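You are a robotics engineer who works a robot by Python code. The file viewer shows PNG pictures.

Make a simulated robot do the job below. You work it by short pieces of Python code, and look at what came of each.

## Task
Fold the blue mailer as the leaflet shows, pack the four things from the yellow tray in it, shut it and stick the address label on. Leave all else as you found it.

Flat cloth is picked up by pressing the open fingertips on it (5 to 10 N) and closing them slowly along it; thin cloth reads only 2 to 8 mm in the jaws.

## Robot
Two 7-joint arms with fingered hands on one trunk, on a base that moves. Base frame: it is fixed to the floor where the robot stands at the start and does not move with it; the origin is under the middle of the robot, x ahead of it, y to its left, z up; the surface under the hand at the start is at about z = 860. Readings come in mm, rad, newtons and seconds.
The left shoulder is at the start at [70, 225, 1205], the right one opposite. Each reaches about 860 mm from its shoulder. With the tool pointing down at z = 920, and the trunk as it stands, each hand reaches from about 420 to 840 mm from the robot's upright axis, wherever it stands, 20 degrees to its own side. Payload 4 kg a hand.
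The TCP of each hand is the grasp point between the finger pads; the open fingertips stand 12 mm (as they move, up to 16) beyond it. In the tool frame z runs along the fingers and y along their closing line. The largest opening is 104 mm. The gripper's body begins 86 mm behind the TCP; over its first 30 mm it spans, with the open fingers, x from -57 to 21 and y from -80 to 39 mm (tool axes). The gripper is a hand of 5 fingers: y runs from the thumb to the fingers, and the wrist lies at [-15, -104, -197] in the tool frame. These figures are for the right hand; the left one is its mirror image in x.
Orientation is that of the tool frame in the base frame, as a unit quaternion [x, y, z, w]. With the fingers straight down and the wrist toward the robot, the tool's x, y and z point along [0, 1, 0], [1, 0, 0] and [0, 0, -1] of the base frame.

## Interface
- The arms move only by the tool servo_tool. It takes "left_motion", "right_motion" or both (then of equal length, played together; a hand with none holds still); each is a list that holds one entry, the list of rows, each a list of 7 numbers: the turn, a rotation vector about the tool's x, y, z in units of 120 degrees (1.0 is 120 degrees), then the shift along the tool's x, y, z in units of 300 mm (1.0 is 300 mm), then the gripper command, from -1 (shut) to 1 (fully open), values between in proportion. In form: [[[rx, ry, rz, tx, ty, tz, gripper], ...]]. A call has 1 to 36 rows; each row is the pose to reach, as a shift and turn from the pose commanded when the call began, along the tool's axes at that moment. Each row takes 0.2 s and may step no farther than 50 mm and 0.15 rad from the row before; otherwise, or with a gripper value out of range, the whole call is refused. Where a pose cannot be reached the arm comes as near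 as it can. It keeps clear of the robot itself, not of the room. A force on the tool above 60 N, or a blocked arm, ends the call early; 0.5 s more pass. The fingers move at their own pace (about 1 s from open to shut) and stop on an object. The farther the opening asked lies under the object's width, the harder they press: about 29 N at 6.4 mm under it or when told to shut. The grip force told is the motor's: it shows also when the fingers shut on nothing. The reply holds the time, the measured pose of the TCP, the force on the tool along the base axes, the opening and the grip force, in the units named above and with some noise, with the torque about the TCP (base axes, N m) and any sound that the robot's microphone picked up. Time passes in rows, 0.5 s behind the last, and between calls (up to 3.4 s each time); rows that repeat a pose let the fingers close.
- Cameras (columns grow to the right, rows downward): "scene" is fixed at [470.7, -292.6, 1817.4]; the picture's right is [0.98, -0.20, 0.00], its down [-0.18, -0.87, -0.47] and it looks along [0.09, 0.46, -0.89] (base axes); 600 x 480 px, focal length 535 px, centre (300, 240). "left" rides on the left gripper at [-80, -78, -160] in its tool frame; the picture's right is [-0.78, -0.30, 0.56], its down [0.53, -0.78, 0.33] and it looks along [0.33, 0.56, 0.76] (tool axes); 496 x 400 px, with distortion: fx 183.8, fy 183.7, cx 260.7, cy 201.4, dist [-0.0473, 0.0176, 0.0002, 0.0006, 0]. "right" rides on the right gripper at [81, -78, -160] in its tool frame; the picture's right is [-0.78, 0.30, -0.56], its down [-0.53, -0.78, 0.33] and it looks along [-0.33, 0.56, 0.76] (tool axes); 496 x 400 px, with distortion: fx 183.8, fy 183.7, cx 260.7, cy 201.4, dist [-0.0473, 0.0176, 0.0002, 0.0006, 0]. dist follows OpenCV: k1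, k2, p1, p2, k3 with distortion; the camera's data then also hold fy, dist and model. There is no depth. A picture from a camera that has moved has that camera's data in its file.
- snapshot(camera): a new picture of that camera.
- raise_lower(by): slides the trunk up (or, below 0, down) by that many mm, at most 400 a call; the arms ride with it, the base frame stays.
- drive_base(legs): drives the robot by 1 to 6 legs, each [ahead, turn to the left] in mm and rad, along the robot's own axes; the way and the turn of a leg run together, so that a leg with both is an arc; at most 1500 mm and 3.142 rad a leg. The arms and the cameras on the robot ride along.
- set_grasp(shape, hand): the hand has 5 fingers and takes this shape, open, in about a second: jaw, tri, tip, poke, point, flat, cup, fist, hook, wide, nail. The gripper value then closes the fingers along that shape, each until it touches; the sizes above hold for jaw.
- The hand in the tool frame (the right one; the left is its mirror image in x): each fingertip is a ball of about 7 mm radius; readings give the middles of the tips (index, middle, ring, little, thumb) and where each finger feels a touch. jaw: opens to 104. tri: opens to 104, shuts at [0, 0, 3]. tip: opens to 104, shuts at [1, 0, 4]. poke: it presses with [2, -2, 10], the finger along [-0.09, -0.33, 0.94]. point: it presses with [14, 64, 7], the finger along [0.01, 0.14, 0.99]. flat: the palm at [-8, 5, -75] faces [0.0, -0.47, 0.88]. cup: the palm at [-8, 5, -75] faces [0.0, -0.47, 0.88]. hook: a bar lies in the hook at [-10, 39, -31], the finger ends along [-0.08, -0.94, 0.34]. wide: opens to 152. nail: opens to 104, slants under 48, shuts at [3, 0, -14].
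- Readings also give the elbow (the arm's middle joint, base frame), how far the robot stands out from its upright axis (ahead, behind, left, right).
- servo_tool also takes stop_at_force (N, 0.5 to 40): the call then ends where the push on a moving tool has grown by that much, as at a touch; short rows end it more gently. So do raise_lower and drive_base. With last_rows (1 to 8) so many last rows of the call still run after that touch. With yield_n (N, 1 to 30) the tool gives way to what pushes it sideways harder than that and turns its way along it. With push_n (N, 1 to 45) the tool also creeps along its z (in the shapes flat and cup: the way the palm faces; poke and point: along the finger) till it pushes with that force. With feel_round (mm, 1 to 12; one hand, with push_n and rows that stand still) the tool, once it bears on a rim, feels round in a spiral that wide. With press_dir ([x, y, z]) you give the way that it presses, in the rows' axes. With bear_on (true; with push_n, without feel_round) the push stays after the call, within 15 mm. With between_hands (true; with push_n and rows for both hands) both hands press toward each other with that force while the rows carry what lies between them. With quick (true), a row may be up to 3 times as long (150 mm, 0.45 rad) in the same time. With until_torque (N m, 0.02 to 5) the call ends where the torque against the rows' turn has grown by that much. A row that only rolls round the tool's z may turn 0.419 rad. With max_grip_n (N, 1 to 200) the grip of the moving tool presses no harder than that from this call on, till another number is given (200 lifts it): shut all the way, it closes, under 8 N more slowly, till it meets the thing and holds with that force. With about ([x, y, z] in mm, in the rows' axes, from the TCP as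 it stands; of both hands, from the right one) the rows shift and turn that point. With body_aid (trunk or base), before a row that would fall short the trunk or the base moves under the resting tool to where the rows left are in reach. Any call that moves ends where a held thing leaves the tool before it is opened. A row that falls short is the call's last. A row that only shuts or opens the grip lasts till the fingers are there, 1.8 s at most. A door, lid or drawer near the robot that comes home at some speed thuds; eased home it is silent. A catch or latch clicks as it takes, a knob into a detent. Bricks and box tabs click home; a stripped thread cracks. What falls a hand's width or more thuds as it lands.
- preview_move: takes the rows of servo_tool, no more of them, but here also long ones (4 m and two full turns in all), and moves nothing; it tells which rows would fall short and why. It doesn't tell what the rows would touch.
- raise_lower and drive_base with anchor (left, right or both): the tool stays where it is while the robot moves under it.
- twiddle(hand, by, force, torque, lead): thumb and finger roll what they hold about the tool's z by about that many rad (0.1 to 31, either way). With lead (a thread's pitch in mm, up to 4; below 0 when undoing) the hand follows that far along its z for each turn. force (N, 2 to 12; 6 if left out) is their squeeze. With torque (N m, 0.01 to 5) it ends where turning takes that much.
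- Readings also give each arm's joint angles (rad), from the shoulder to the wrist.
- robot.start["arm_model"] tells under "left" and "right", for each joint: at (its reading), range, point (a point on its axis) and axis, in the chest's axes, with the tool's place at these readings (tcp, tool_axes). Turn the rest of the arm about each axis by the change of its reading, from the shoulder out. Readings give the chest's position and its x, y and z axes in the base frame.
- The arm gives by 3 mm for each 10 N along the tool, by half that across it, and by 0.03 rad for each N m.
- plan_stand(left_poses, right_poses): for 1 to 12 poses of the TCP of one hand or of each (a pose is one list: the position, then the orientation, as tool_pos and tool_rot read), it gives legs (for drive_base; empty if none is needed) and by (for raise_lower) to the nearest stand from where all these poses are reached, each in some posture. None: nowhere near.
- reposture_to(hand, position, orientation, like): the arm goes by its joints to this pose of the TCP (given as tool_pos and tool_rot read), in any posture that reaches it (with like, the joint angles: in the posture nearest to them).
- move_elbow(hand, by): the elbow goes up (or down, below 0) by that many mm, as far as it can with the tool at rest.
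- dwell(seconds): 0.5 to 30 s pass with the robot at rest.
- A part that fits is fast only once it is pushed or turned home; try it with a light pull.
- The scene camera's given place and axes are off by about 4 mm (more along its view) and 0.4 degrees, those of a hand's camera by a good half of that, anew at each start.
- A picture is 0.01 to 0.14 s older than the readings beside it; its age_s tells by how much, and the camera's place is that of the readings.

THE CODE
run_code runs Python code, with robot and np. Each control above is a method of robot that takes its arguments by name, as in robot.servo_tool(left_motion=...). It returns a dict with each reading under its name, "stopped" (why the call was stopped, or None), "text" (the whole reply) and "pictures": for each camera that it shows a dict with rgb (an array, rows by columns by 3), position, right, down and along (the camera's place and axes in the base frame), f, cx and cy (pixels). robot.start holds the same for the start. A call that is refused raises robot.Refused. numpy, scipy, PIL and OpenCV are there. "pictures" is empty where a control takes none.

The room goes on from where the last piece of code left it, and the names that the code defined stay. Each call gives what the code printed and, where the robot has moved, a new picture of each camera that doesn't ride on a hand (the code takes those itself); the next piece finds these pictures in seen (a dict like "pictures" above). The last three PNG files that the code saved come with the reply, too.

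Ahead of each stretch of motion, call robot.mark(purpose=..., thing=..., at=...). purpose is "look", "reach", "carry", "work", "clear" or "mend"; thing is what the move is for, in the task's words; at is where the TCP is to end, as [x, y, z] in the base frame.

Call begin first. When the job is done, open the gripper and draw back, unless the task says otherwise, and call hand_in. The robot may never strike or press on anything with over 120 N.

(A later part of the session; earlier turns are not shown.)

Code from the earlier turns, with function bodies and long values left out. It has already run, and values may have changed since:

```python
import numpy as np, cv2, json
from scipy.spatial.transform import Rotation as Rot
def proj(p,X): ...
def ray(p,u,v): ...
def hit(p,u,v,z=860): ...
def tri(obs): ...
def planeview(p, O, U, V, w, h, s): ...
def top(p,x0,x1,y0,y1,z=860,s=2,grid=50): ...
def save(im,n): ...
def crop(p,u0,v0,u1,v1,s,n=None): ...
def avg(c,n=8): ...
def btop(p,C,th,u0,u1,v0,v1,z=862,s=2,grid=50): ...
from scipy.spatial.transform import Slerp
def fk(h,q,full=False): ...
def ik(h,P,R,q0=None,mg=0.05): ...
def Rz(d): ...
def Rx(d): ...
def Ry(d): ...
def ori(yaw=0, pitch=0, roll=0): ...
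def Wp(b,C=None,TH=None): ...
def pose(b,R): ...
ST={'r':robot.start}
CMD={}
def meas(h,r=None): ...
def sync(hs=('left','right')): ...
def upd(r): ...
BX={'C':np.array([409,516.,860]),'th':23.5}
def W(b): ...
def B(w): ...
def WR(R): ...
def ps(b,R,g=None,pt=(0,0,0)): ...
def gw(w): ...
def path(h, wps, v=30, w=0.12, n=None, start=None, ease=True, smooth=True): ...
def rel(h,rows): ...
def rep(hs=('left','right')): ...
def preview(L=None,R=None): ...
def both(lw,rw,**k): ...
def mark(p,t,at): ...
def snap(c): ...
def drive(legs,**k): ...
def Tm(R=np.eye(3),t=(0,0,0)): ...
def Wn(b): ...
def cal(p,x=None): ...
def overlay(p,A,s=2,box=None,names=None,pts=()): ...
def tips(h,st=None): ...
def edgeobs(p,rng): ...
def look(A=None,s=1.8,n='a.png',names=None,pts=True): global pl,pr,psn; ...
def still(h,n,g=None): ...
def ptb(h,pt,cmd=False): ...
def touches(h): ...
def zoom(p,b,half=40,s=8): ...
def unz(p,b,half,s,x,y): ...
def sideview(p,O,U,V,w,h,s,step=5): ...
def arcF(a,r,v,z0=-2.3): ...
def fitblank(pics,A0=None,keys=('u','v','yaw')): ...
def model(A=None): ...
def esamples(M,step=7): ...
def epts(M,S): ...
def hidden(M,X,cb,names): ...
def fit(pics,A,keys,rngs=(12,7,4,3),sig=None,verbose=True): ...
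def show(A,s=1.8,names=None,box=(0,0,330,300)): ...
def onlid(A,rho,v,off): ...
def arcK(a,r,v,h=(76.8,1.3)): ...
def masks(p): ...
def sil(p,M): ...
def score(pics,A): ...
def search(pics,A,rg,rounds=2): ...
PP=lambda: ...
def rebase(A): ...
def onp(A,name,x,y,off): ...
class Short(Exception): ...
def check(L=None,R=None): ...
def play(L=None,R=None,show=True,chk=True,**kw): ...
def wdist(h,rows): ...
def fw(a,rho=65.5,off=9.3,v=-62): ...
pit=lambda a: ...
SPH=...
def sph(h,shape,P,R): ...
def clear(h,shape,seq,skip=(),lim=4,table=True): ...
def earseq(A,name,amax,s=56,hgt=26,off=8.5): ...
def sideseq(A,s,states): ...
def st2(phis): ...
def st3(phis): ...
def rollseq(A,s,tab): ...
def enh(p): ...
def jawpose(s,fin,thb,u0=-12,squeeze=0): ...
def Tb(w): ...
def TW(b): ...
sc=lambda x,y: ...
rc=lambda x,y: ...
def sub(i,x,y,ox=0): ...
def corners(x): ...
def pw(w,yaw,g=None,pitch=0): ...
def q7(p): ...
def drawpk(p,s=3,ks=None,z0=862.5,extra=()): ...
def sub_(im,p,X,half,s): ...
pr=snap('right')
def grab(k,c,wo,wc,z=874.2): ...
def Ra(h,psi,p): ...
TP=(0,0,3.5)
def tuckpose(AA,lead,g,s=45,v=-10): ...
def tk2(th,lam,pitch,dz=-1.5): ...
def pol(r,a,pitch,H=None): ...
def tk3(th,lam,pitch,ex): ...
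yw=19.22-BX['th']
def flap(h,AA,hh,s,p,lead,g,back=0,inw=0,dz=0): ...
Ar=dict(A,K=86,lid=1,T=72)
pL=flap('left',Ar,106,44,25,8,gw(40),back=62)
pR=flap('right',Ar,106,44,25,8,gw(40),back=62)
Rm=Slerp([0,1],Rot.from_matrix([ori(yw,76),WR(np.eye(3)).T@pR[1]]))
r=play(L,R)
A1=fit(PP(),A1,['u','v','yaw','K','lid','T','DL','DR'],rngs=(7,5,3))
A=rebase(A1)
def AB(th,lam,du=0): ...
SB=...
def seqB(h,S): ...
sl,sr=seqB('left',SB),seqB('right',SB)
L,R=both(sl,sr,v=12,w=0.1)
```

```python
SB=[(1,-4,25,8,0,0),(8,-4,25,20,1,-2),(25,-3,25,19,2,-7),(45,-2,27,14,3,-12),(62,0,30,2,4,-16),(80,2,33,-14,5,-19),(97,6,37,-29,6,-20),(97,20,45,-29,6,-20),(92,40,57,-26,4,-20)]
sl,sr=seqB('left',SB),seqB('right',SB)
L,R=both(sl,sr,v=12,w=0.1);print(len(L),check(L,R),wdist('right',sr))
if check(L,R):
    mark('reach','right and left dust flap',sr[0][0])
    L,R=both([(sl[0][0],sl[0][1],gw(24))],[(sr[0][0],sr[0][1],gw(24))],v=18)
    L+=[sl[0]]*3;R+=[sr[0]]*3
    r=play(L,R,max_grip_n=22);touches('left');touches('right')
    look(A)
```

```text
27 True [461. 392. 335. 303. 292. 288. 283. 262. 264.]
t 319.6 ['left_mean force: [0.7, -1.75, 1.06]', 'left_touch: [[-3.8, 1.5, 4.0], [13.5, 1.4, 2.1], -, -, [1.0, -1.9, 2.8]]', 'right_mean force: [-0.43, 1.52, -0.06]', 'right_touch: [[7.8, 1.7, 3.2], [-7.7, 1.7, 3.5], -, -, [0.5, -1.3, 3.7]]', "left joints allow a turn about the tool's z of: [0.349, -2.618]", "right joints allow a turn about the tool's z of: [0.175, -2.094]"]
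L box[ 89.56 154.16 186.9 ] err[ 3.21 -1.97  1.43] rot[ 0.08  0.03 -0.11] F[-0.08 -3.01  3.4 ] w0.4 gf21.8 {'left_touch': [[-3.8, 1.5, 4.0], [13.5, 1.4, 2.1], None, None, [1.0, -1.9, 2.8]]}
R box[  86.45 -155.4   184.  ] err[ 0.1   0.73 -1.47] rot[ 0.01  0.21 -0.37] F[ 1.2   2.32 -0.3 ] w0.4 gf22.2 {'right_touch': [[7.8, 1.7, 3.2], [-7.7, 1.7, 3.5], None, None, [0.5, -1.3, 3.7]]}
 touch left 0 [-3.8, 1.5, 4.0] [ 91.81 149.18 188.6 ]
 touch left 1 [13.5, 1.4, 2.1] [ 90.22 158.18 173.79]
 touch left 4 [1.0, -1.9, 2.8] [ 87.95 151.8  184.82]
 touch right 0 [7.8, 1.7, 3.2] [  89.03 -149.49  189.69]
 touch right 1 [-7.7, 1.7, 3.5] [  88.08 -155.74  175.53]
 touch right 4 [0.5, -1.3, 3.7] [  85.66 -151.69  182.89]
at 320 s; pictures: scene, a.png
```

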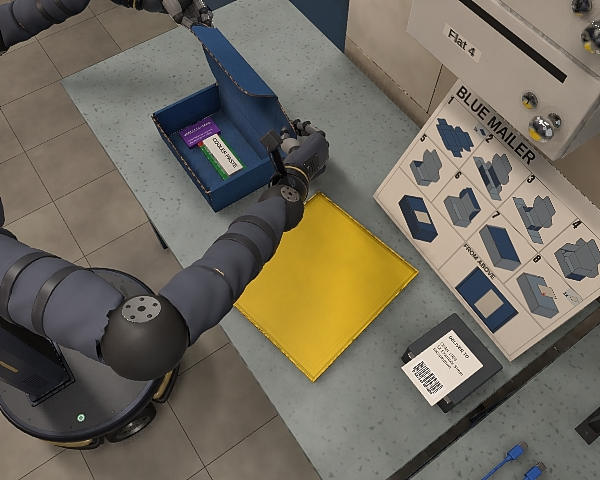

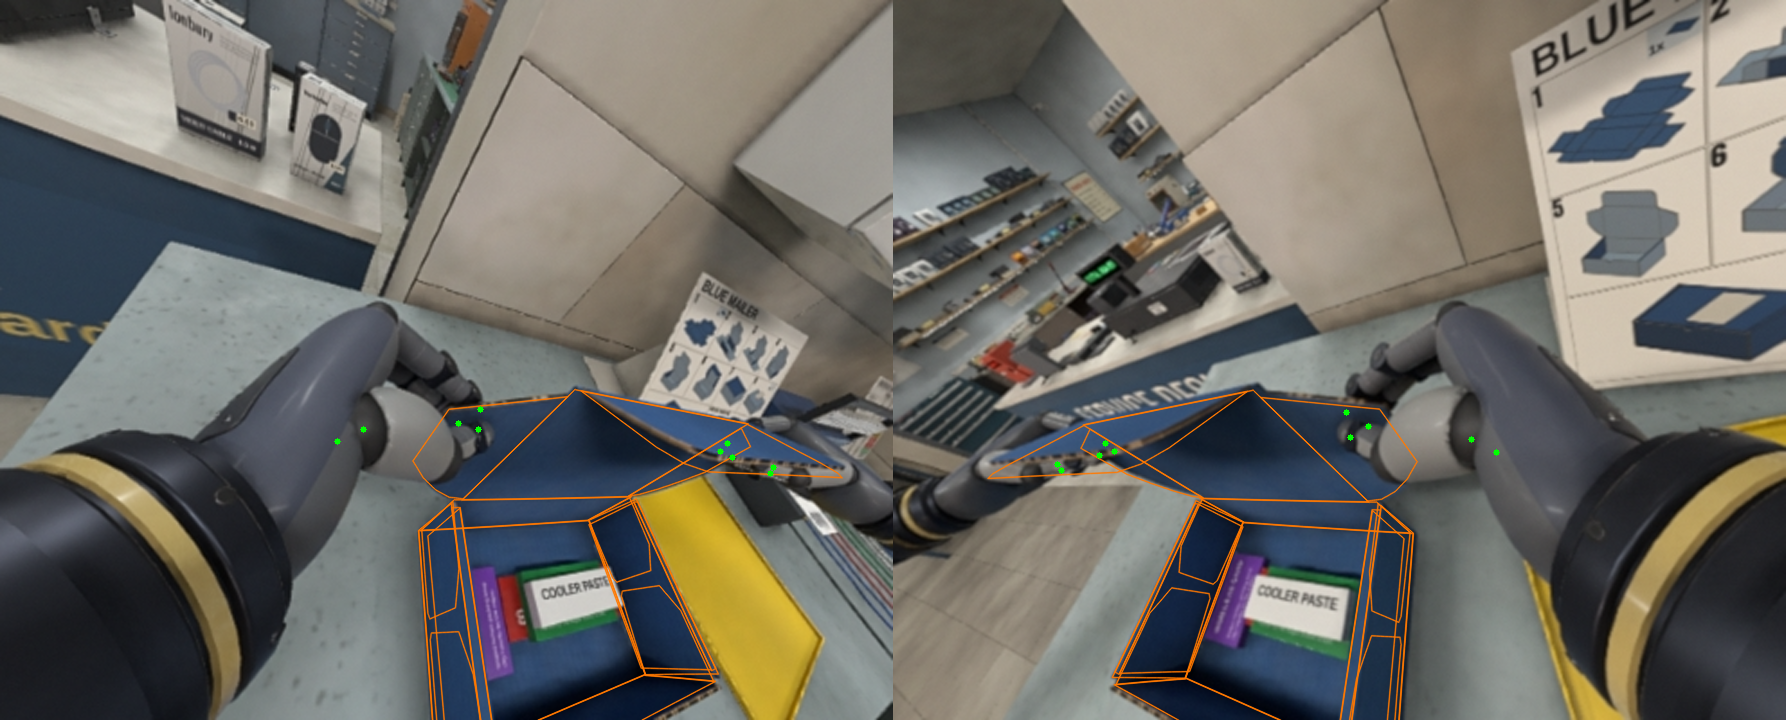

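```python
mark('work','fold both dust flaps inward',sr[6][0])
L,R=both(sl[1:5],sr[1:5],v=10,w=0.09)
r=play(L,R);touches('left');touches('right');print(r['left_torque'],r['right_torque'])
look()
def refit(A0,keys=('u','v','yaw','K','lid','T','DL','DR'),rg=None,box=(80,0,380,250)):
    A1=search(PP(),A0,rg or dict(u=(12,1),lid=(8,1),DL=(20,2),DR=(20,2),yaw=(4,1),v=(6,1)))
    A1=fit(PP(),A1,list(keys),rngs=(6,4,3));show(A1,box=box);return A1
A1=refit(AB(60,0,-16))
```

```text
t 322.9 ['left_touch: [[-9.5, 2.5, 5.6], [13.5, 0.5, 3.1], -, -, [3.2, -2.1, 2.3]]', 'right_touch: [[7.9, 1.9, 2.6], [-10.3, 3.7, 2.3], -, -, [-0.7, -1.7, 2.1]]', "left joints allow a turn about the tool's z of: [6.283, -0.524]", "right joints allow a turn about the tool's z of: [0.873, -2.793]"]
L box[ 23.52 129.59 185.3 ] err[ 2.29  2.62 -0.67] rot[-0.27 -0.21 -0.27] F[1.4  4.08 1.5 ] w0.1 gf22.8 {'left_touch': [[-9.5, 2.5, 5.6], [13.5, 0.5, 3.1], None, None, [3.2, -2.1, 2.3]]}
R box[  18.62 -130.43  186.4 ] err[-2.62 -3.46  0.43] rot[-0.26  0.12  0.22] F[-1.   -4.14 -1.3 ] w0.7 gf21.9 {'right_touch': [[7.9, 1.9, 2.6], [-10.3, 3.7, 2.3], None, None, [-0.7, -1.7, 2.1]]}
 touch left 0 [-9.5, 2.5, 5.6] [ 33.19 127.57 190.81]
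 touch left 1 [13.5, 0.5, 3.1] [ 20.23 131.98 172.05]
 touch left 4 [3.2, -2.1, 2.3] [ 23.   127.58 181.35]
 touch right 0 [7.9, 1.9, 2.6] [  24.97 -129.35  191.99]
 touch right 1 [-10.3, 3.7, 2.3] [  17.49 -135.28  176.38]
 touch right 4 [-0.7, -1.7, 2.1] [  19.21 -128.28  184.72]
[-0.03, -0.01, 0.13] [0.02, -0.02, -0.04]
search {'u': -14.0, 'lid': 2.5, 'DL': 71.0, 'DR': 77.0, 'yaw': -2.5, 'v': 1.0}
{'u': (-14.4, 0.2), 'v': (2.8, 0.2), 'yaw': (-2.0, 0.1), 'K': (88.6, 0.7), 'lid': (2.1, 1.1), 'T': (65.3, 0.4), 'DL': (72.3, 1.1), 'DR': (80.3, 0.7)} n 603 med 0.27
at 323 s; pictures: scene, a.png, b.png
```

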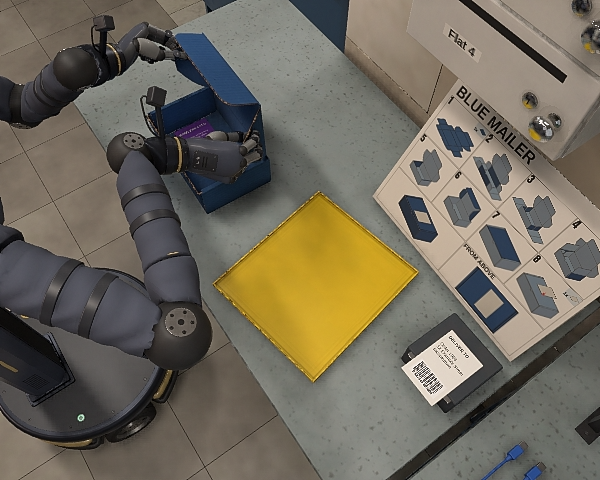

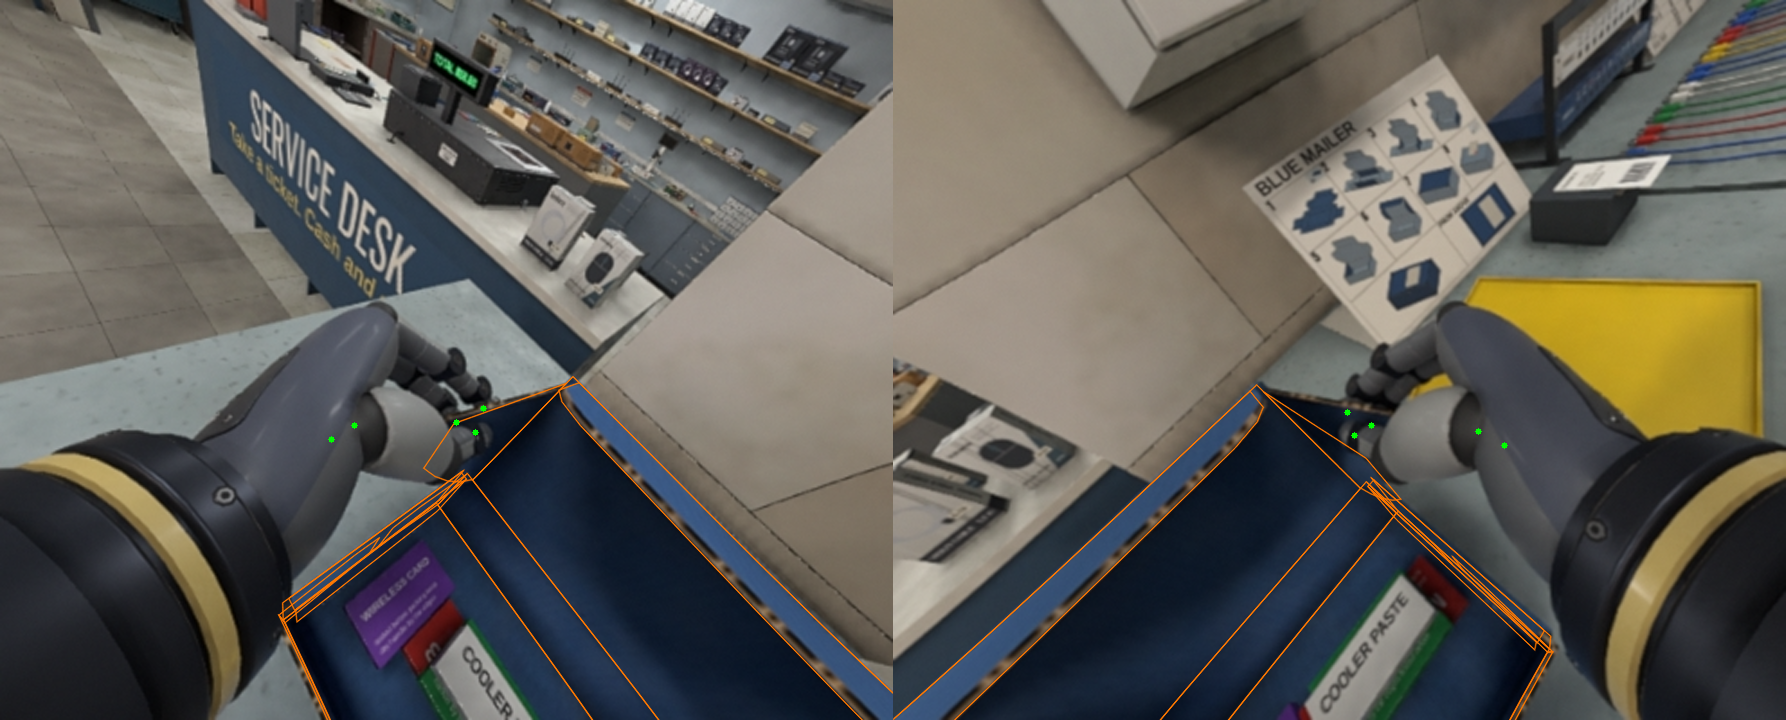

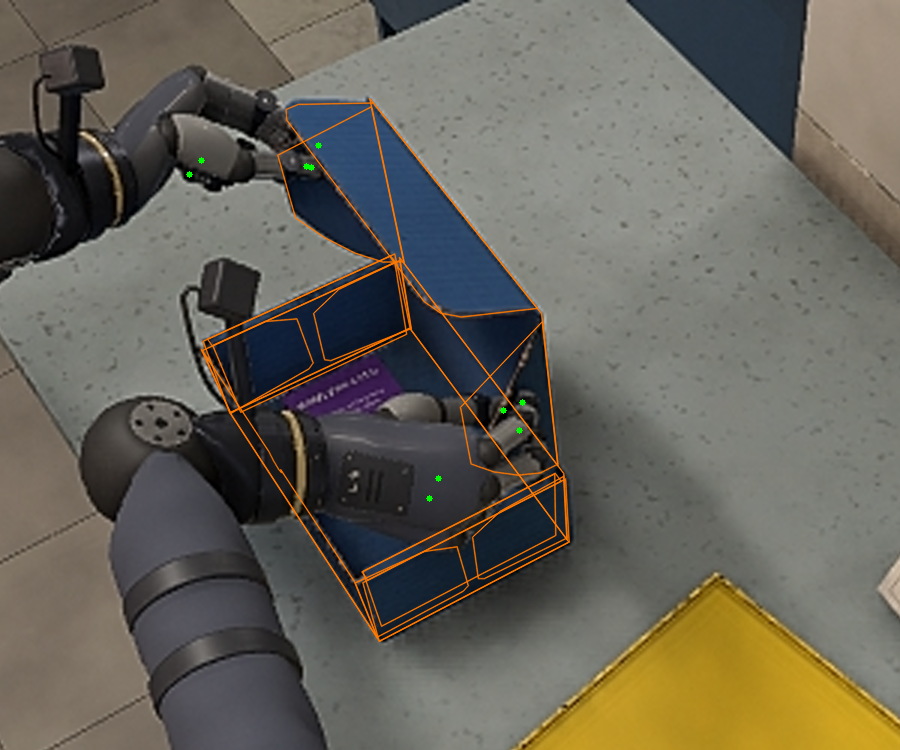

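```python
PL1=pr
L,R=both(sl[5:7],sr[5:7],v=6,w=0.09)
r=play(L,R,max_grip_n=13);touches('left');touches('right');print(r['left_torque'],r['right_torque'])
look()
def pins(): return [B(meas(h)[0]+meas(h)[1]@TP) for h in ('left','right')]
print(pins())
A1=refit(dict(AB(97,6,-19),T=66,yaw=-2,v=2),rg=dict(u=(10,1),lid=(8,1),DL=(12,2),DR=(12,2),yaw=(4,1),v=(6,1)))
```

```text
t 325.1 ['left_touch: [[-10.4, 4.2, 6.6], [7.2, 6.0, 10.2], -, -, [1.9, -10.4, -19.3]]', 'right_touch: [[9.3, 5.9, 6.4], [-6.6, 8.6, 10.9], -, -, [0.5, -10.0, -19.0]]', "left joints allow a turn about the tool's z of: [5.76, -0.175]", "right joints allow a turn about the tool's z of: [0.524, -3.316]"]
L box[  2.   105.48 181.2 ] err[2.53 6.45 0.54] rot[-1.41 -0.64 -0.11] F[-0.38 13.19  4.6 ] w0.1 gf13.0 {'left_touch': [[-10.4, 4.2, 6.6], [7.2, 6.0, 10.2], None, None, [1.9, -10.4, -19.3]]}
R box[  -2.85 -106.77  182.4 ] err[-2.33 -7.75  1.74] rot[-1.91  0.32  0.31] F[ -0.22 -11.53   0.8 ] w2.6 gf12.7 {'right_touch': [[9.3, 5.9, 6.4], [-6.6, 8.6, 10.9], None, None, [0.5, -10.0, -19.0]]}
 touch left 0 [-10.4, 4.2, 6.6] [ 13.81 107.73 186.18]
 touch left 1 [7.2, 6.0, 10.2] [  8.43 106.65 168.98]
 touch left 4 [1.9, -10.4, -19.3] [-17.68 102.9  190.71]
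 touch right 0 [9.3, 5.9, 6.4] [   8.73 -110.66  186.03]
 touch right 1 [-6.6, 8.6, 10.9] [   5.07 -110.24  169.69]
 touch right 4 [0.5, -10.0, -19.0] [ -20.87 -104.47  193.86]
[0.24, 0.05, 0.58] [-0.26, -0.11, -0.5]
[array([  4.86, 104.17, 179.65]), array([   0.  , -105.5 ,  180.83])]
search {'u': -18.0, 'lid': 6.0, 'DL': 98.0, 'DR': 97.0, 'yaw': -1.5, 'v': 0.0}
{'u': (-20.3, 0.3), 'v': (-1.0, 0.3), 'yaw': (-1.5, 0.1), 'K': (91.7, 0.6), 'lid': (2.1, 0.9), 'T': (66.3, 0.4), 'DL': (94.2, 1.8), 'DR': (92.6, 2.2)} n 553 med 0.45
at 325 s; pictures: scene, a.png, b.png
```

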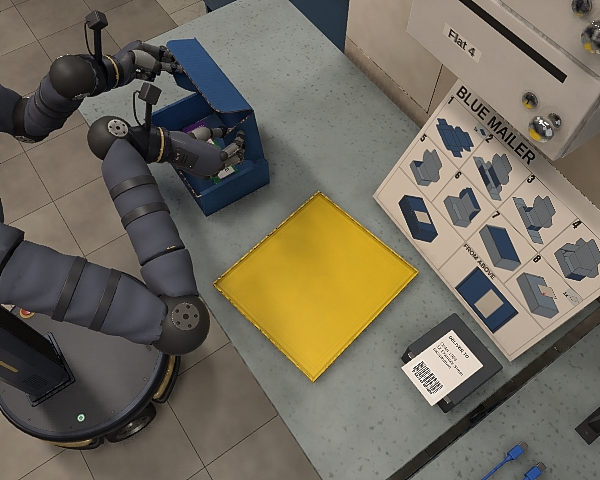

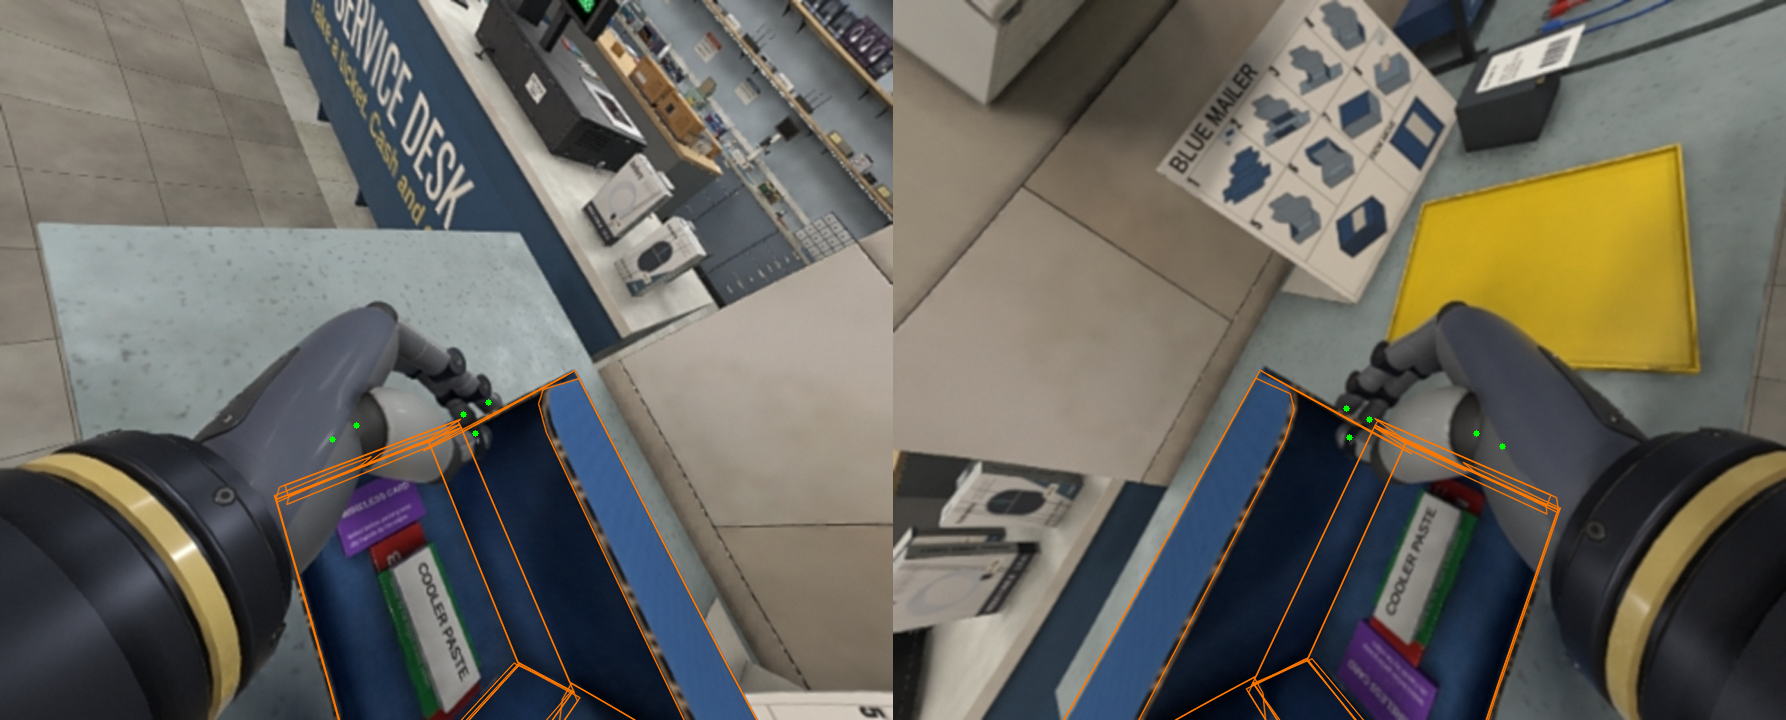

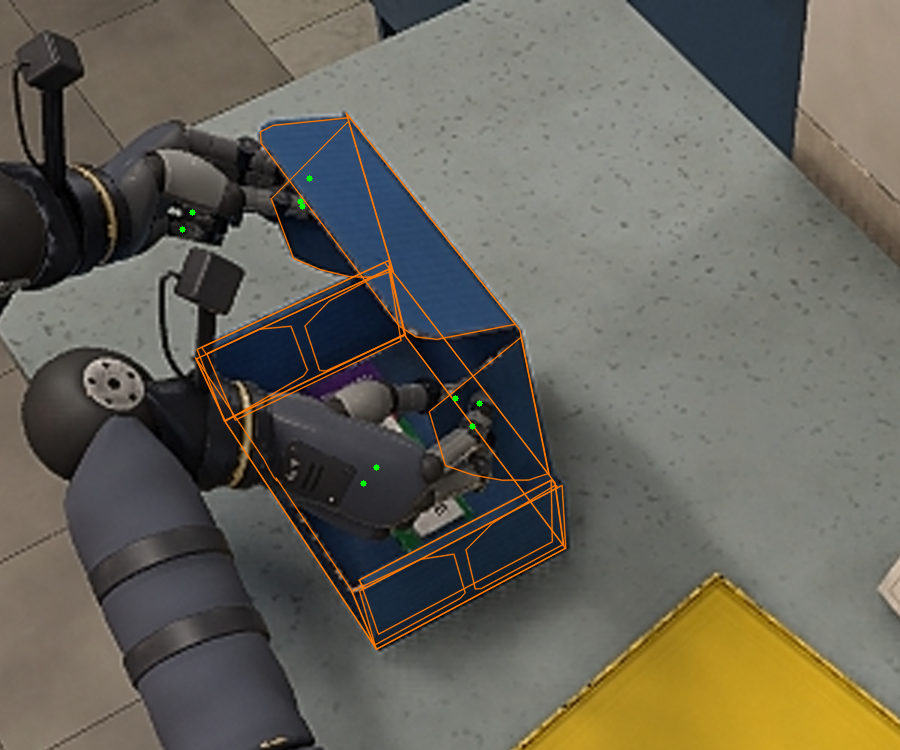

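```python
S2=[(97,12,39,-25,5,-20),(97,24,45,-24,4.5,-20)]
sl2,sr2=seqB('left',S2),seqB('right',S2)
for a,b in zip(sl2,sr2): print(B(a[0]).round(),B(a[0]+a[1]@[15,-104,-197]).round(),B(b[0]+b[1]@[81,-78,-160]).round())
mark('work','tip the lid forward with the dust flaps held in',sr2[-1][0])
L,R=both(sl2,sr2,v=6,w=0.06)
r=play(L,R,stop_at_force=10);touches('left');touches('right');print(r['left_torque'],r['right_torque'])
look();print(pins())
A1=refit(dict(AB(95,22,-20),T=66,yaw=-1.5,v=-1),rg=dict(u=(10,1),lid=(8,1),DL=(10,2),DR=(10,2),yaw=(4,1),v=(6,1)))
```

```text
[-13. 100. 174.] [-215.   67.  262.] [-134.  -86.  327.]
[-32. 100. 158.] [-242.   65.  225.] [-168.  -86.  298.]
t 327.2 ['left_touch: [[-8.8, 4.3, 6.9], [6.7, 4.5, 8.7], -, -, [0.2, -3.8, -3.9]]', 'right_touch: [[8.8, 4.0, 6.1], [-8.1, 5.6, 9.1], -, -, [-1.3, -9.1, -16.7]]', "left joints allow a turn about the tool's z of: [5.236, -0.349]", "right joints allow a turn about the tool's z of: [0.873, -3.665]", 'heard: click, click']
L box[-30.33 103.   160.2 ] err[1.7  2.73 1.84] rot[-0.63 -0.35 -0.08] F[-0.9   6.58  1.2 ] w0.1 gf13.2 {'left_touch': [[-8.8, 4.3, 6.9], [6.7, 4.5, 8.7], None, None, [0.2, -3.8, -3.9]]}
R box[ -35.54 -104.21  160.5 ] err[-3.52 -3.93  2.14] rot[-1.02  0.57  0.06] F[ 2.23 -6.27  3.3 ] w1.2 gf13.0 {'right_touch': [[8.8, 4.0, 6.1], [-8.1, 5.6, 9.1], None, None, [-1.3, -9.1, -16.7]]}
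 touch left 0 [-8.8, 4.3, 6.9] [-19.92 105.69 165.49]
 touch left 1 [6.7, 4.5, 8.7] [-23.65 103.92 150.44]
 touch left 4 [0.2, -3.8, -3.9] [-34.91 100.62 161.93]
 touch right 0 [8.8, 4.0, 6.1] [ -25.97 -106.92  166.12]
 touch right 1 [-8.1, 5.6, 9.1] [ -28.67 -105.98  149.12]
 touch right 4 [-1.3, -9.1, -16.7] [ -53.42 -100.6   166.05]
[0.09, -0.1, 0.27] [-0.08, -0.16, -0.3]
[array([-27.18, 101.9 , 159.13]), array([ -32.39, -103.13,  159.44])]
search {'u': -22.0, 'lid': 20.0, 'DL': 99.0, 'DR': 95.0, 'yaw': -1.5, 'v': -1.0}
{'u': (-22.6, 0.3), 'v': (0.6, 0.3), 'yaw': (-1.3, 0.1), 'K': (90.0, 0.3), 'lid': (22.3, 0.3), 'T': (65.9, 0.4), 'DL': (99.0, 8.0), 'DR': (89.0, 1.6)} n 489 med 0.38
at 327 s; pictures: scene, a.png, b.png
```

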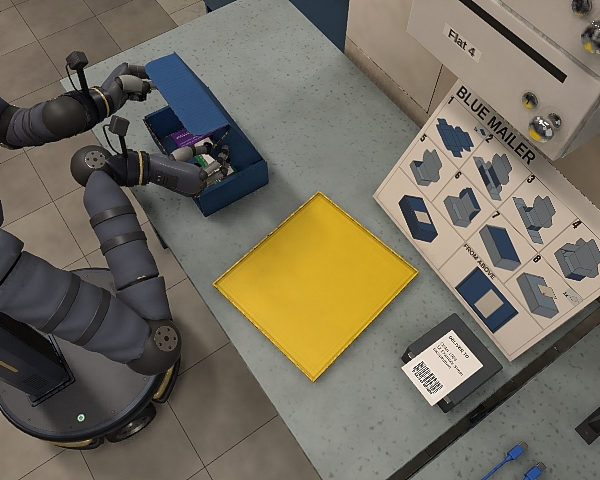

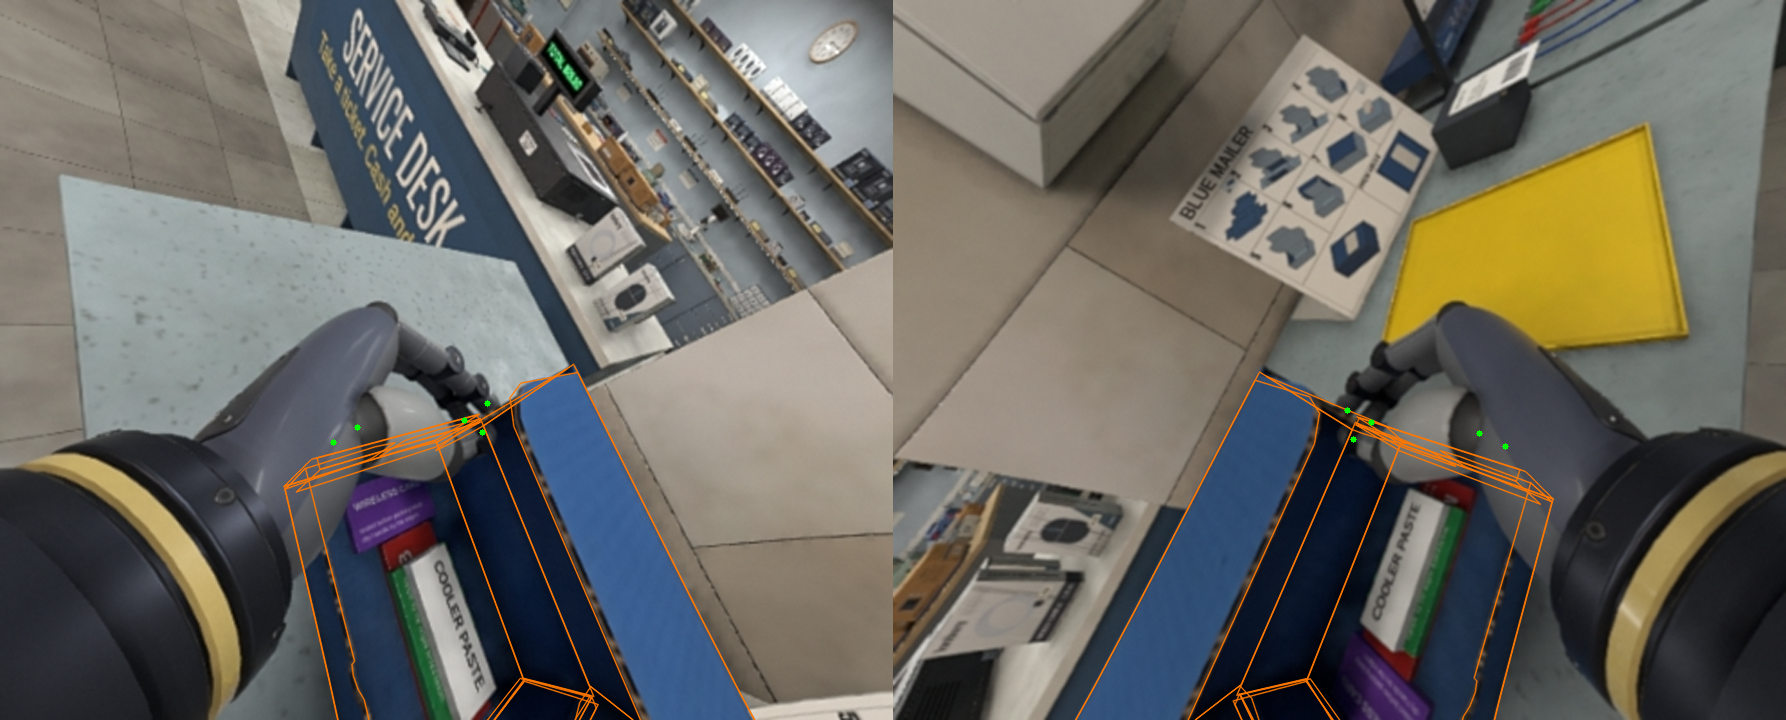

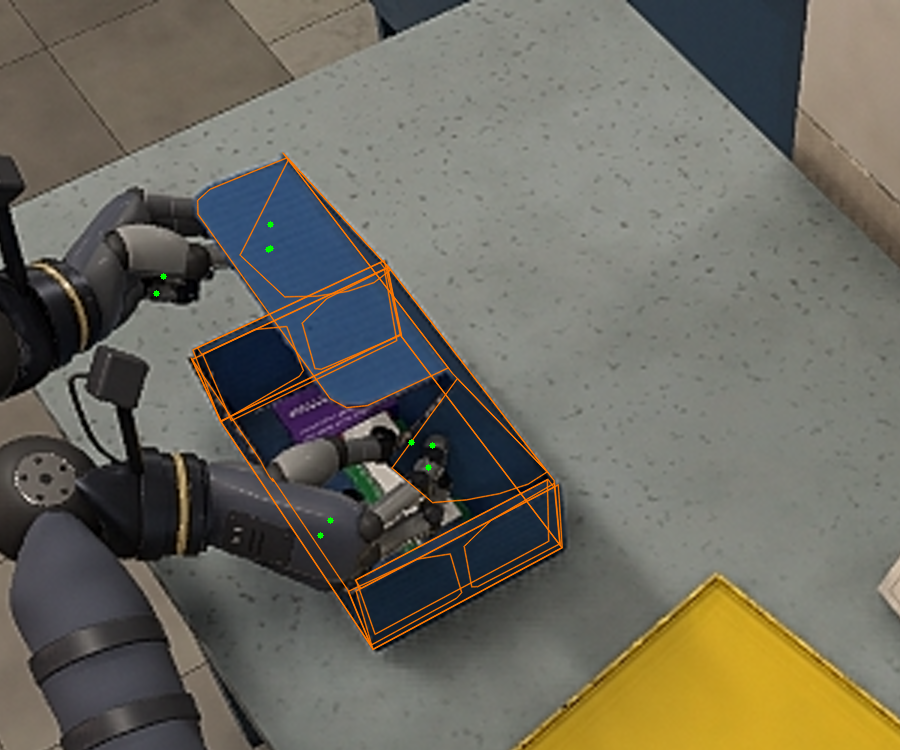

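```python
S3=[(95,33,52,-23,4,-20),(92,43,60,-21,3,-20)]
sl3,sr3=seqB('left',S3),seqB('right',S3)
P,Rm_,_=sr3[-1]
for x in [(-52,25,-35),(-52,-10,-55),(-52,20,-65),(-58,-10,-90),(-58,-60,-116),(-16,5,3),(-20,45,-30),(0,-80,-86),(81,-78,-160),(-15,-104,-197),(12,-30,-25),(15,-60,-60)]: print(x,B(P+Rm_@x).round())
AA=AB(92,43,-20);AA['T']=66;print(model(AA)['T'][1].round())
print(wdist('right',sr3))
L,R=both(sl3,sr3,v=6,w=0.06);print(check(L,R))
```

```text
(-52, 25, -35) [ -92. -140.   83.]
(-52, -10, -55) [-121. -113.   93.]
(-52, 20, -65) [-121. -145.   92.]
(-58, -10, -90) [-155. -125.   96.]
(-58, -60, -116) [-194.  -87.  110.]
(-16, 5, 3) [ -54. -109.  110.]
(-20, 45, -30) [ -72. -158.  110.]
(0, -80, -86) [-157.  -60.  160.]
(81, -78, -160) [-199.  -90.  256.]
(-15, -104, -197) [-269.  -75.  178.]
(12, -30, -25) [-82. -86. 149.]
(15, -60, -60) [-122.  -70.  165.]
[[ -48.  104.  188.]
 [ -48. -104.  188.]
 [ -99. -104.  170.]
 [-109.  -99.  167.]
 [-114.  -88.  165.]
 [-114.   88.  165.]
 [-109.   99.  167.]
 [ -99.  104.  170.]]
[267. 271.]
True
at 327 s; pictures: scene
```

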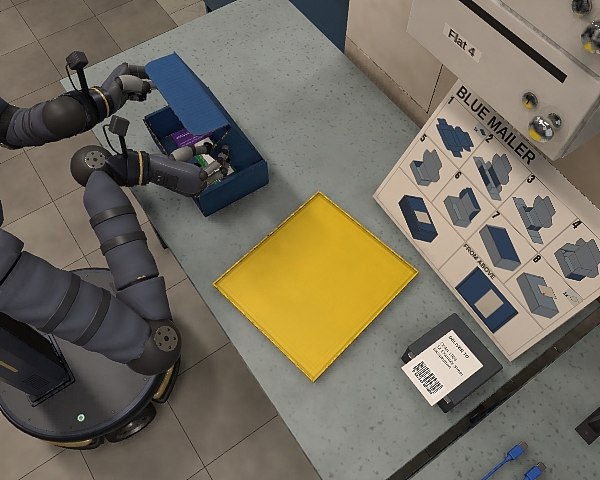

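```python
S3=[(95,33,48,-23,4,-20),(92,44,52,-21,3,-20)]
sl3,sr3=seqB('left',S3),seqB('right',S3)
L,R=both(sl3,sr3,v=6,w=0.06)
r=play(L,R,stop_at_force=10);touches('left');touches('right');print(r['left_torque'],r['right_torque'])
look();print(pins())
A1=refit(dict(AB(92,42,-22),T=66,yaw=-1.5,v=0),keys=('u','v','yaw','K','lid','T'),rg=dict(u=(10,1),lid=(8,1),T=(8,1),yaw=(4,1),v=(6,1)))
```

```text
t 329.7 ['left_touch: [[-8.6, 2.3, 5.7], [7.3, 1.7, 6.6], -, -, [-0.6, -5.3, -4.7]]', 'right_touch: [[8.3, 2.1, 5.7], [-15.8, 3.3, 9.2], -, -, [0.4, -5.1, -2.7]]', "left joints allow a turn about the tool's z of: [5.236, -1.047]", "right joints allow a turn about the tool's z of: [1.745, -3.491]"]
L box[-55.34 108.07 125.6 ] err[-0.92  2.42  1.27] rot[-0.67 -0.08  0.2 ] F[-0.94  4.2   3.1 ] w0.1 gf13.4 {'left_touch': [[-8.6, 2.3, 5.7], [7.3, 1.7, 6.6], None, None, [-0.6, -5.3, -4.7]]}
R box[ -57.39 -109.61  128.  ] err[-2.97 -3.96  3.67] rot[-1.1   0.53 -0.  ] F[-2.23 -3.72  3.4 ] w2.3 gf13.3 {'right_touch': [[8.3, 2.1, 5.7], [-15.8, 3.3, 9.2], None, None, [0.4, -5.1, -2.7]]}
 touch left 0 [-8.6, 2.3, 5.7] [-48.08 108.59 133.27]
 touch left 1 [7.3, 1.7, 6.6] [-49.6  107.34 117.46]
 touch left 4 [-0.6, -5.3, -4.7] [-61.36 104.61 127.12]
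 touch right 0 [8.3, 2.1, 5.7] [ -50.29 -110.03  135.43]
 touch right 1 [-15.8, 3.3, 9.2] [ -49.75 -109.31  111.06]
 touch right 4 [0.4, -5.1, -2.7] [ -61.47 -105.65  129.06]
[0.04, -0.11, 0.19] [-0.08, -0.13, -0.21]
[array([-52.06, 106.92, 125.18]), array([ -54.09, -108.49,  127.6 ])]
search {'u': -22.0, 'lid': 40.0, 'T': 59.5, 'yaw': -1.5, 'v': -1.0}
{'u': (-23.3, 0.3), 'v': (-0.5, 0.3), 'yaw': (-1.3, 0.1), 'K': (89.5, 0.3), 'lid': (42.6, 0.3), 'T': (62.0, 0.4)} n 479 med 0.4
at 330 s; pictures: scene, a.png, b.png
```

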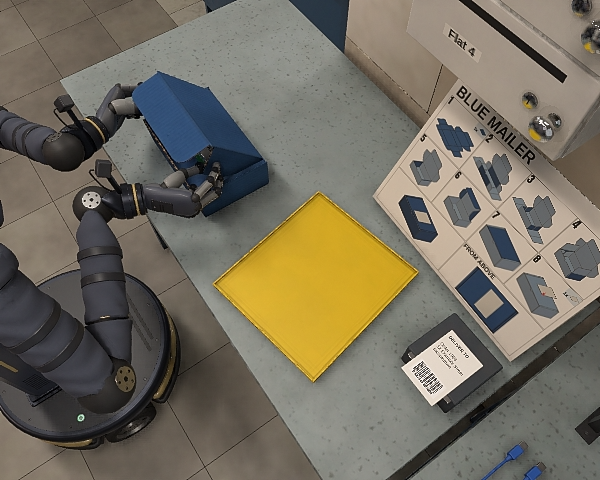

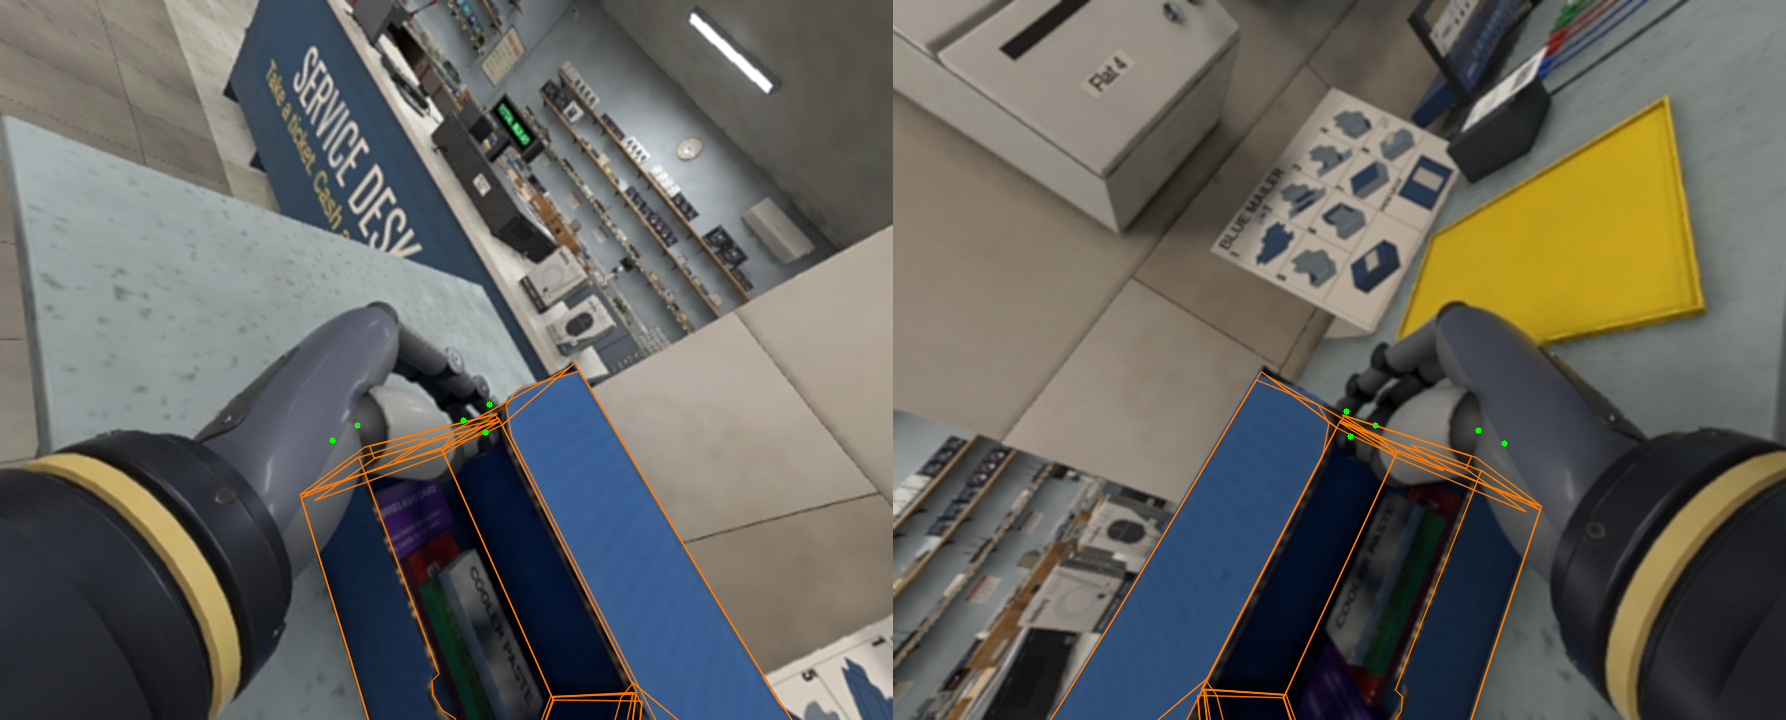

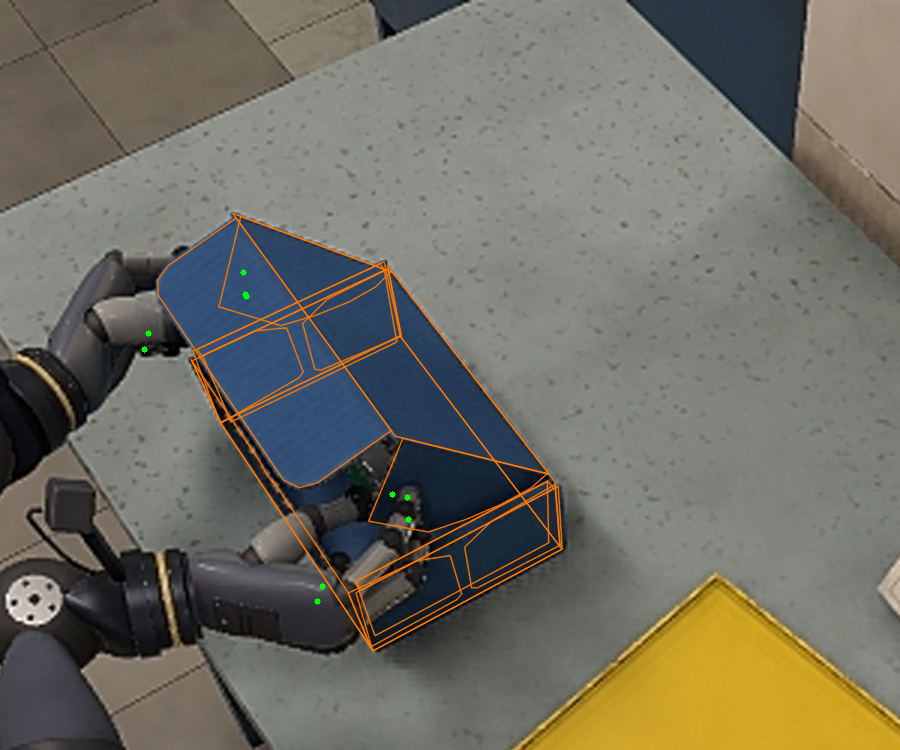

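```python
A1.update(DL=90,DR=90);A=rebase(A1);A['T']=63
def tri_sph(w):
    a=w/2+7;d={}
    for nm,x in (('i',9),('m',-9)):
        d[nm+'T']=(x,a,3.7,7);d[nm+'N']=(x,a+4,9.5,3);d[nm+'D']=(x,a+7,-14,8);d[nm+'P']=(x,28+0.42*w,-34,9.5);d[nm+'M']=(x,28,-75,13)
    d.update(tT=(0,-a,2.5,7),tN=(2,-a-4,9,3),tI=(0,-a-10,-20,9.5),tM=(2,-42-0.15*w,-52,18),tB=(0,-58,-90,22),
      r1=(-27,22,-38,10),l1=(-44,16,-46,9),r2=(-25,-7,-58,8),l2=(-37,-8,-63,8),p1=(-35,8,-90,23),p2=(0,5,-95,24),p3=(-17,-45,-125,40),wr=(-15,-104,-197,48),cam=(81,-78,-160,28))
    return d
def clr(h,rows,AA,skip=(),lim=5):
    worst={};Ms=model(AA) if isinstance(AA,dict) else None
    for j,(P,R_,g) in enumerate(rows):
        M=Ms or model(AA[j]);SPH['tri']=tri_sph((g+1)*52);nm,X,rad=sph(h,'tri',P,R_)
        for k,(T,Pp) in M.items():
            Ti=np.linalg.inv(T);x=X@Ti[:3,:3].T+Ti[:3,3];poly=(Pp@Ti[:3,:3].T+Ti[:3,3])[:,:2].astype(np.float32)
            for i in range(len(nm)):
                e=max(0,-cv2.pointPolygonTest(poly,(float(x[i,0]),float(x[i,1])),True));d=np.hypot(e,x[i,2])-rad[i]-1.25
                if d<lim and d<worst.get((nm[i],k),(99,))[0] and k not in skip: worst[(nm[i],k)]=(round(float(d),1),j)
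        for i in range(len(nm)):
            if X[i,2]-rad[i]<lim and X[i,0]>-190: worst[(nm[i],'table')]=(round(float(X[i,2]-rad[i]),1),j)
    print('clr',h,worst)
def hh(rl,rr):
    best=(999,)
    for j,(a,b) in enumerate(zip(rl,rr)):
        SPH['tri']=tri_sph((a[2]+1)*52);n1,X1,r1=sph('left','tri',a[0],a[1]);SPH['tri']=tri_sph((b[2]+1)*52);n2,X2,r2=sph('right','tri',b[0],b[1])
        D=np.linalg.norm(X1[:,None]-X2[None],axis=2)-r1[:,None]-r2[None];i,k=np.unravel_index(D.argmin(),D.shape)
        if D[i,k]<best[0]: best=(round(D[i,k]),n1[i],n2[k],j)
    print('hand-hand',best)
def AL(al,th,A_=None): A_=A_ or A;return dict(A_,lid=180-al-A_['K'],T=th)
def strad(AA,df=30,s=46,of=0,ot=0,v=-12,sh=(0,0,0)):
    F=onp(AA,'lid',0,149.7-df,8.25+of);Tb_=onp(AA,'T',0,s,8.25+ot);d=F-Tb_;w=np.hypot(d[0],d[2])-14
    pitch=np.degrees(np.arctan2(d[2],d[0]));m=(F+Tb_)/2+sh;m[1]=v
    return ps(m,ori(0,pitch),gw(w),TP),round(pitch,1),round(w,1)
al0=180-A['K']-A['lid'];st0=strad(A,of=-1,ot=6);print(al0,B(st0[0][0]),st0[1:])
Pr,Rr_=CMD['right'];Rb0=WR(np.eye(3)).T@Rr_;b=B(Pr);Rs=Slerp([0,1],Rot.from_matrix([Rb0,ori(0,st0[1])]))
bs=B(st0[0][0])
wR=[ps(b+[-3,-4,3],Rb0,gw(24)),ps(b+[-36,-10,6],Rb0,gw(26)),ps([-68,-175,150],Rs(0.2).as_matrix(),gw(34)),ps([-50,-180,225],Rs(0.55).as_matrix(),gw(52)),ps([-35,-70,232],Rs(0.9).as_matrix(),st0[0][2]),(st0[0][0]+WR(np.eye(3))@[4,0,18],st0[0][1],st0[0][2])]
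R=path('right',wR,v=26,w=0.13);print(len(R),wdist('right',R));clr('right',R[2:],A)
Pl,Rl_=CMD['left'];bl=B(Pl);Rbl=WR(np.eye(3)).T@Rl_
L=path('left',[ps(bl+[0,3,0],Rz(6)@Rbl,-1,(0,0,0))],n=2);L+=[L[-1]]*(len(R)-2);hh(L,R);print(check(L,R))
```

```text
47.90303761447703 [-33.29 -12.   184.9 ] (np.float64(-14.6), np.float64(62.1))
20 [288. 277. 262. 237. 218. 206. 199. 197. 203. 214. 230. 246. 262. 282. 303. 327. 349. 367. 381. 390.]
clr right {}
hand-hand (40, 'wr', 'wr', 1)
PREVIEW: ['right hand would fall short: row 5, 6, 7, 8, 9, 10, 11, 12, 13, 14, 15, 16, 17, 18, 19, 20 (row 5: joint 4 at its end (1 is at the shoulder); short by 22.0 mm and 0.14 rad; another posture of the arm reaches the last pose; with body_aid the robot looks for a place from which the rows are in reach)']
False
at 330 s; pictures: scene
```

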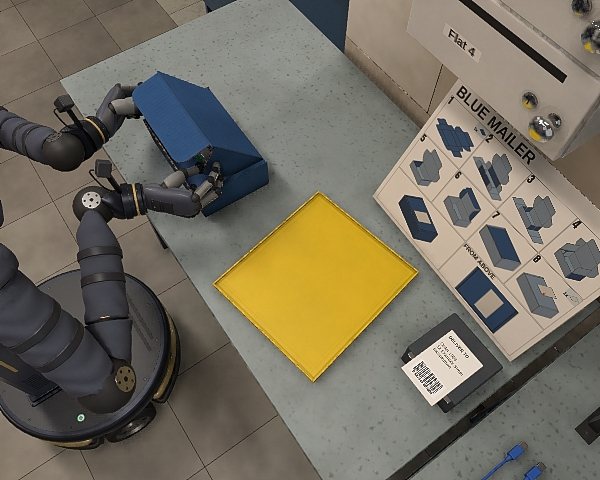

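```python
Rw1=Rz(28)@Rb0;Rs=Slerp([0,1],Rot.from_matrix([Rw1,ori(0,st0[1])]))
wR=[ps(b+[-3,-4,3],Rb0,gw(24)),ps(b+[-32,-12,4],Rz(4)@Rb0,gw(26)),ps([-55,-165,135],Rw1,gw(30)),ps([-15,-185,190],Rs(0.35).as_matrix(),gw(44)),ps([-15,-140,236],Rs(0.72).as_matrix(),gw(56)),ps([-25,-50,232],Rs(0.97).as_matrix(),st0[0][2]),(st0[0][0]+WR(np.eye(3))@[4,0,18],st0[0][1],st0[0][2])]
R=path('right',wR,v=26,w=0.13);print(len(R),wdist('right',R));clr('right',R[2:],A)
L=path('left',[ps(bl+[0,3,0],Rz(5)@Rbl,-1)],n=2);L+=[L[-1]]*(len(R)-2);hh(L,R)
if check(L,R):
    mark('reach','lid of the mailer',st0[0][0])
    r=play(L,R);touches('left');touches('right');print(r['left_torque'],r['right_joint angles'])
    look();A1=refit(A,keys=('u','v','yaw','K','lid','T'),rg=dict(u=(10,1),lid=(10,1),T=(8,1),yaw=(6,1),v=(8,1)))
```

```text
22 [288. 277. 262. 254. 258. 270. 267. 266. 270. 278. 286. 293. 300. 310. 322. 334. 345. 359. 375. 383. 387. 390.]
clr right {}
hand-hand (47, 'wr', 'wr', 0)
t 334.6 ['left_touch: [[-10.1, -0.4, 4.1], [10.4, 0.9, 3.4], -, -, [-1.9, -3.2, 2.7]]', "left joints allow a turn about the tool's z of: [5.411, -0.873]", "right joints allow a turn about the tool's z of: [0.0, -1.745]", 'heard: click, click']
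L box[-31.88 107.31 124.4 ] err[ 1.63 -1.1   0.07] rot[0.25 0.22 0.24] F[-0.65 -0.28  0.6 ] w0.1 gf12.9 {'left_touch': [[-10.1, -0.4, 4.1], [10.4, 0.9, 3.4], None, None, [-1.9, -3.2, 2.7]]}
R box[-30.11 -12.74 203.9 ] err[-0.81 -0.74  1.  ] rot[-0.04 -0.06 -0.26] F[ 0.63 -0.57 -1.2 ] w60.8 gf0.1 {}
 touch left 0 [-10.1, -0.4, 4.1] [-26.63 106.32 133.91]
 touch left 1 [10.4, 0.9, 3.4] [-29.83 106.98 113.62]
 touch left 4 [-1.9, -3.2, 2.7] [-29.75 103.63 126.16]
[-0.02, 0.02, 0.03] [-1.154, 2.56, 1.323, 1.97, 1.496, -1.358, 1.422]
search {'u': -6.5, 'lid': 42.6, 'T': 63.5, 'yaw': -5.0, 'v': -8.0}
{'u': (-8.2, 0.6), 'v': (-7.2, 0.2), 'yaw': (-4.3, 0.1), 'K': (88.8, 0.5), 'lid': (43.1, 0.5), 'T': (62.2, 0.5)} n 366 med 0.45
at 335 s; pictures: scene, a.png, b.png
```

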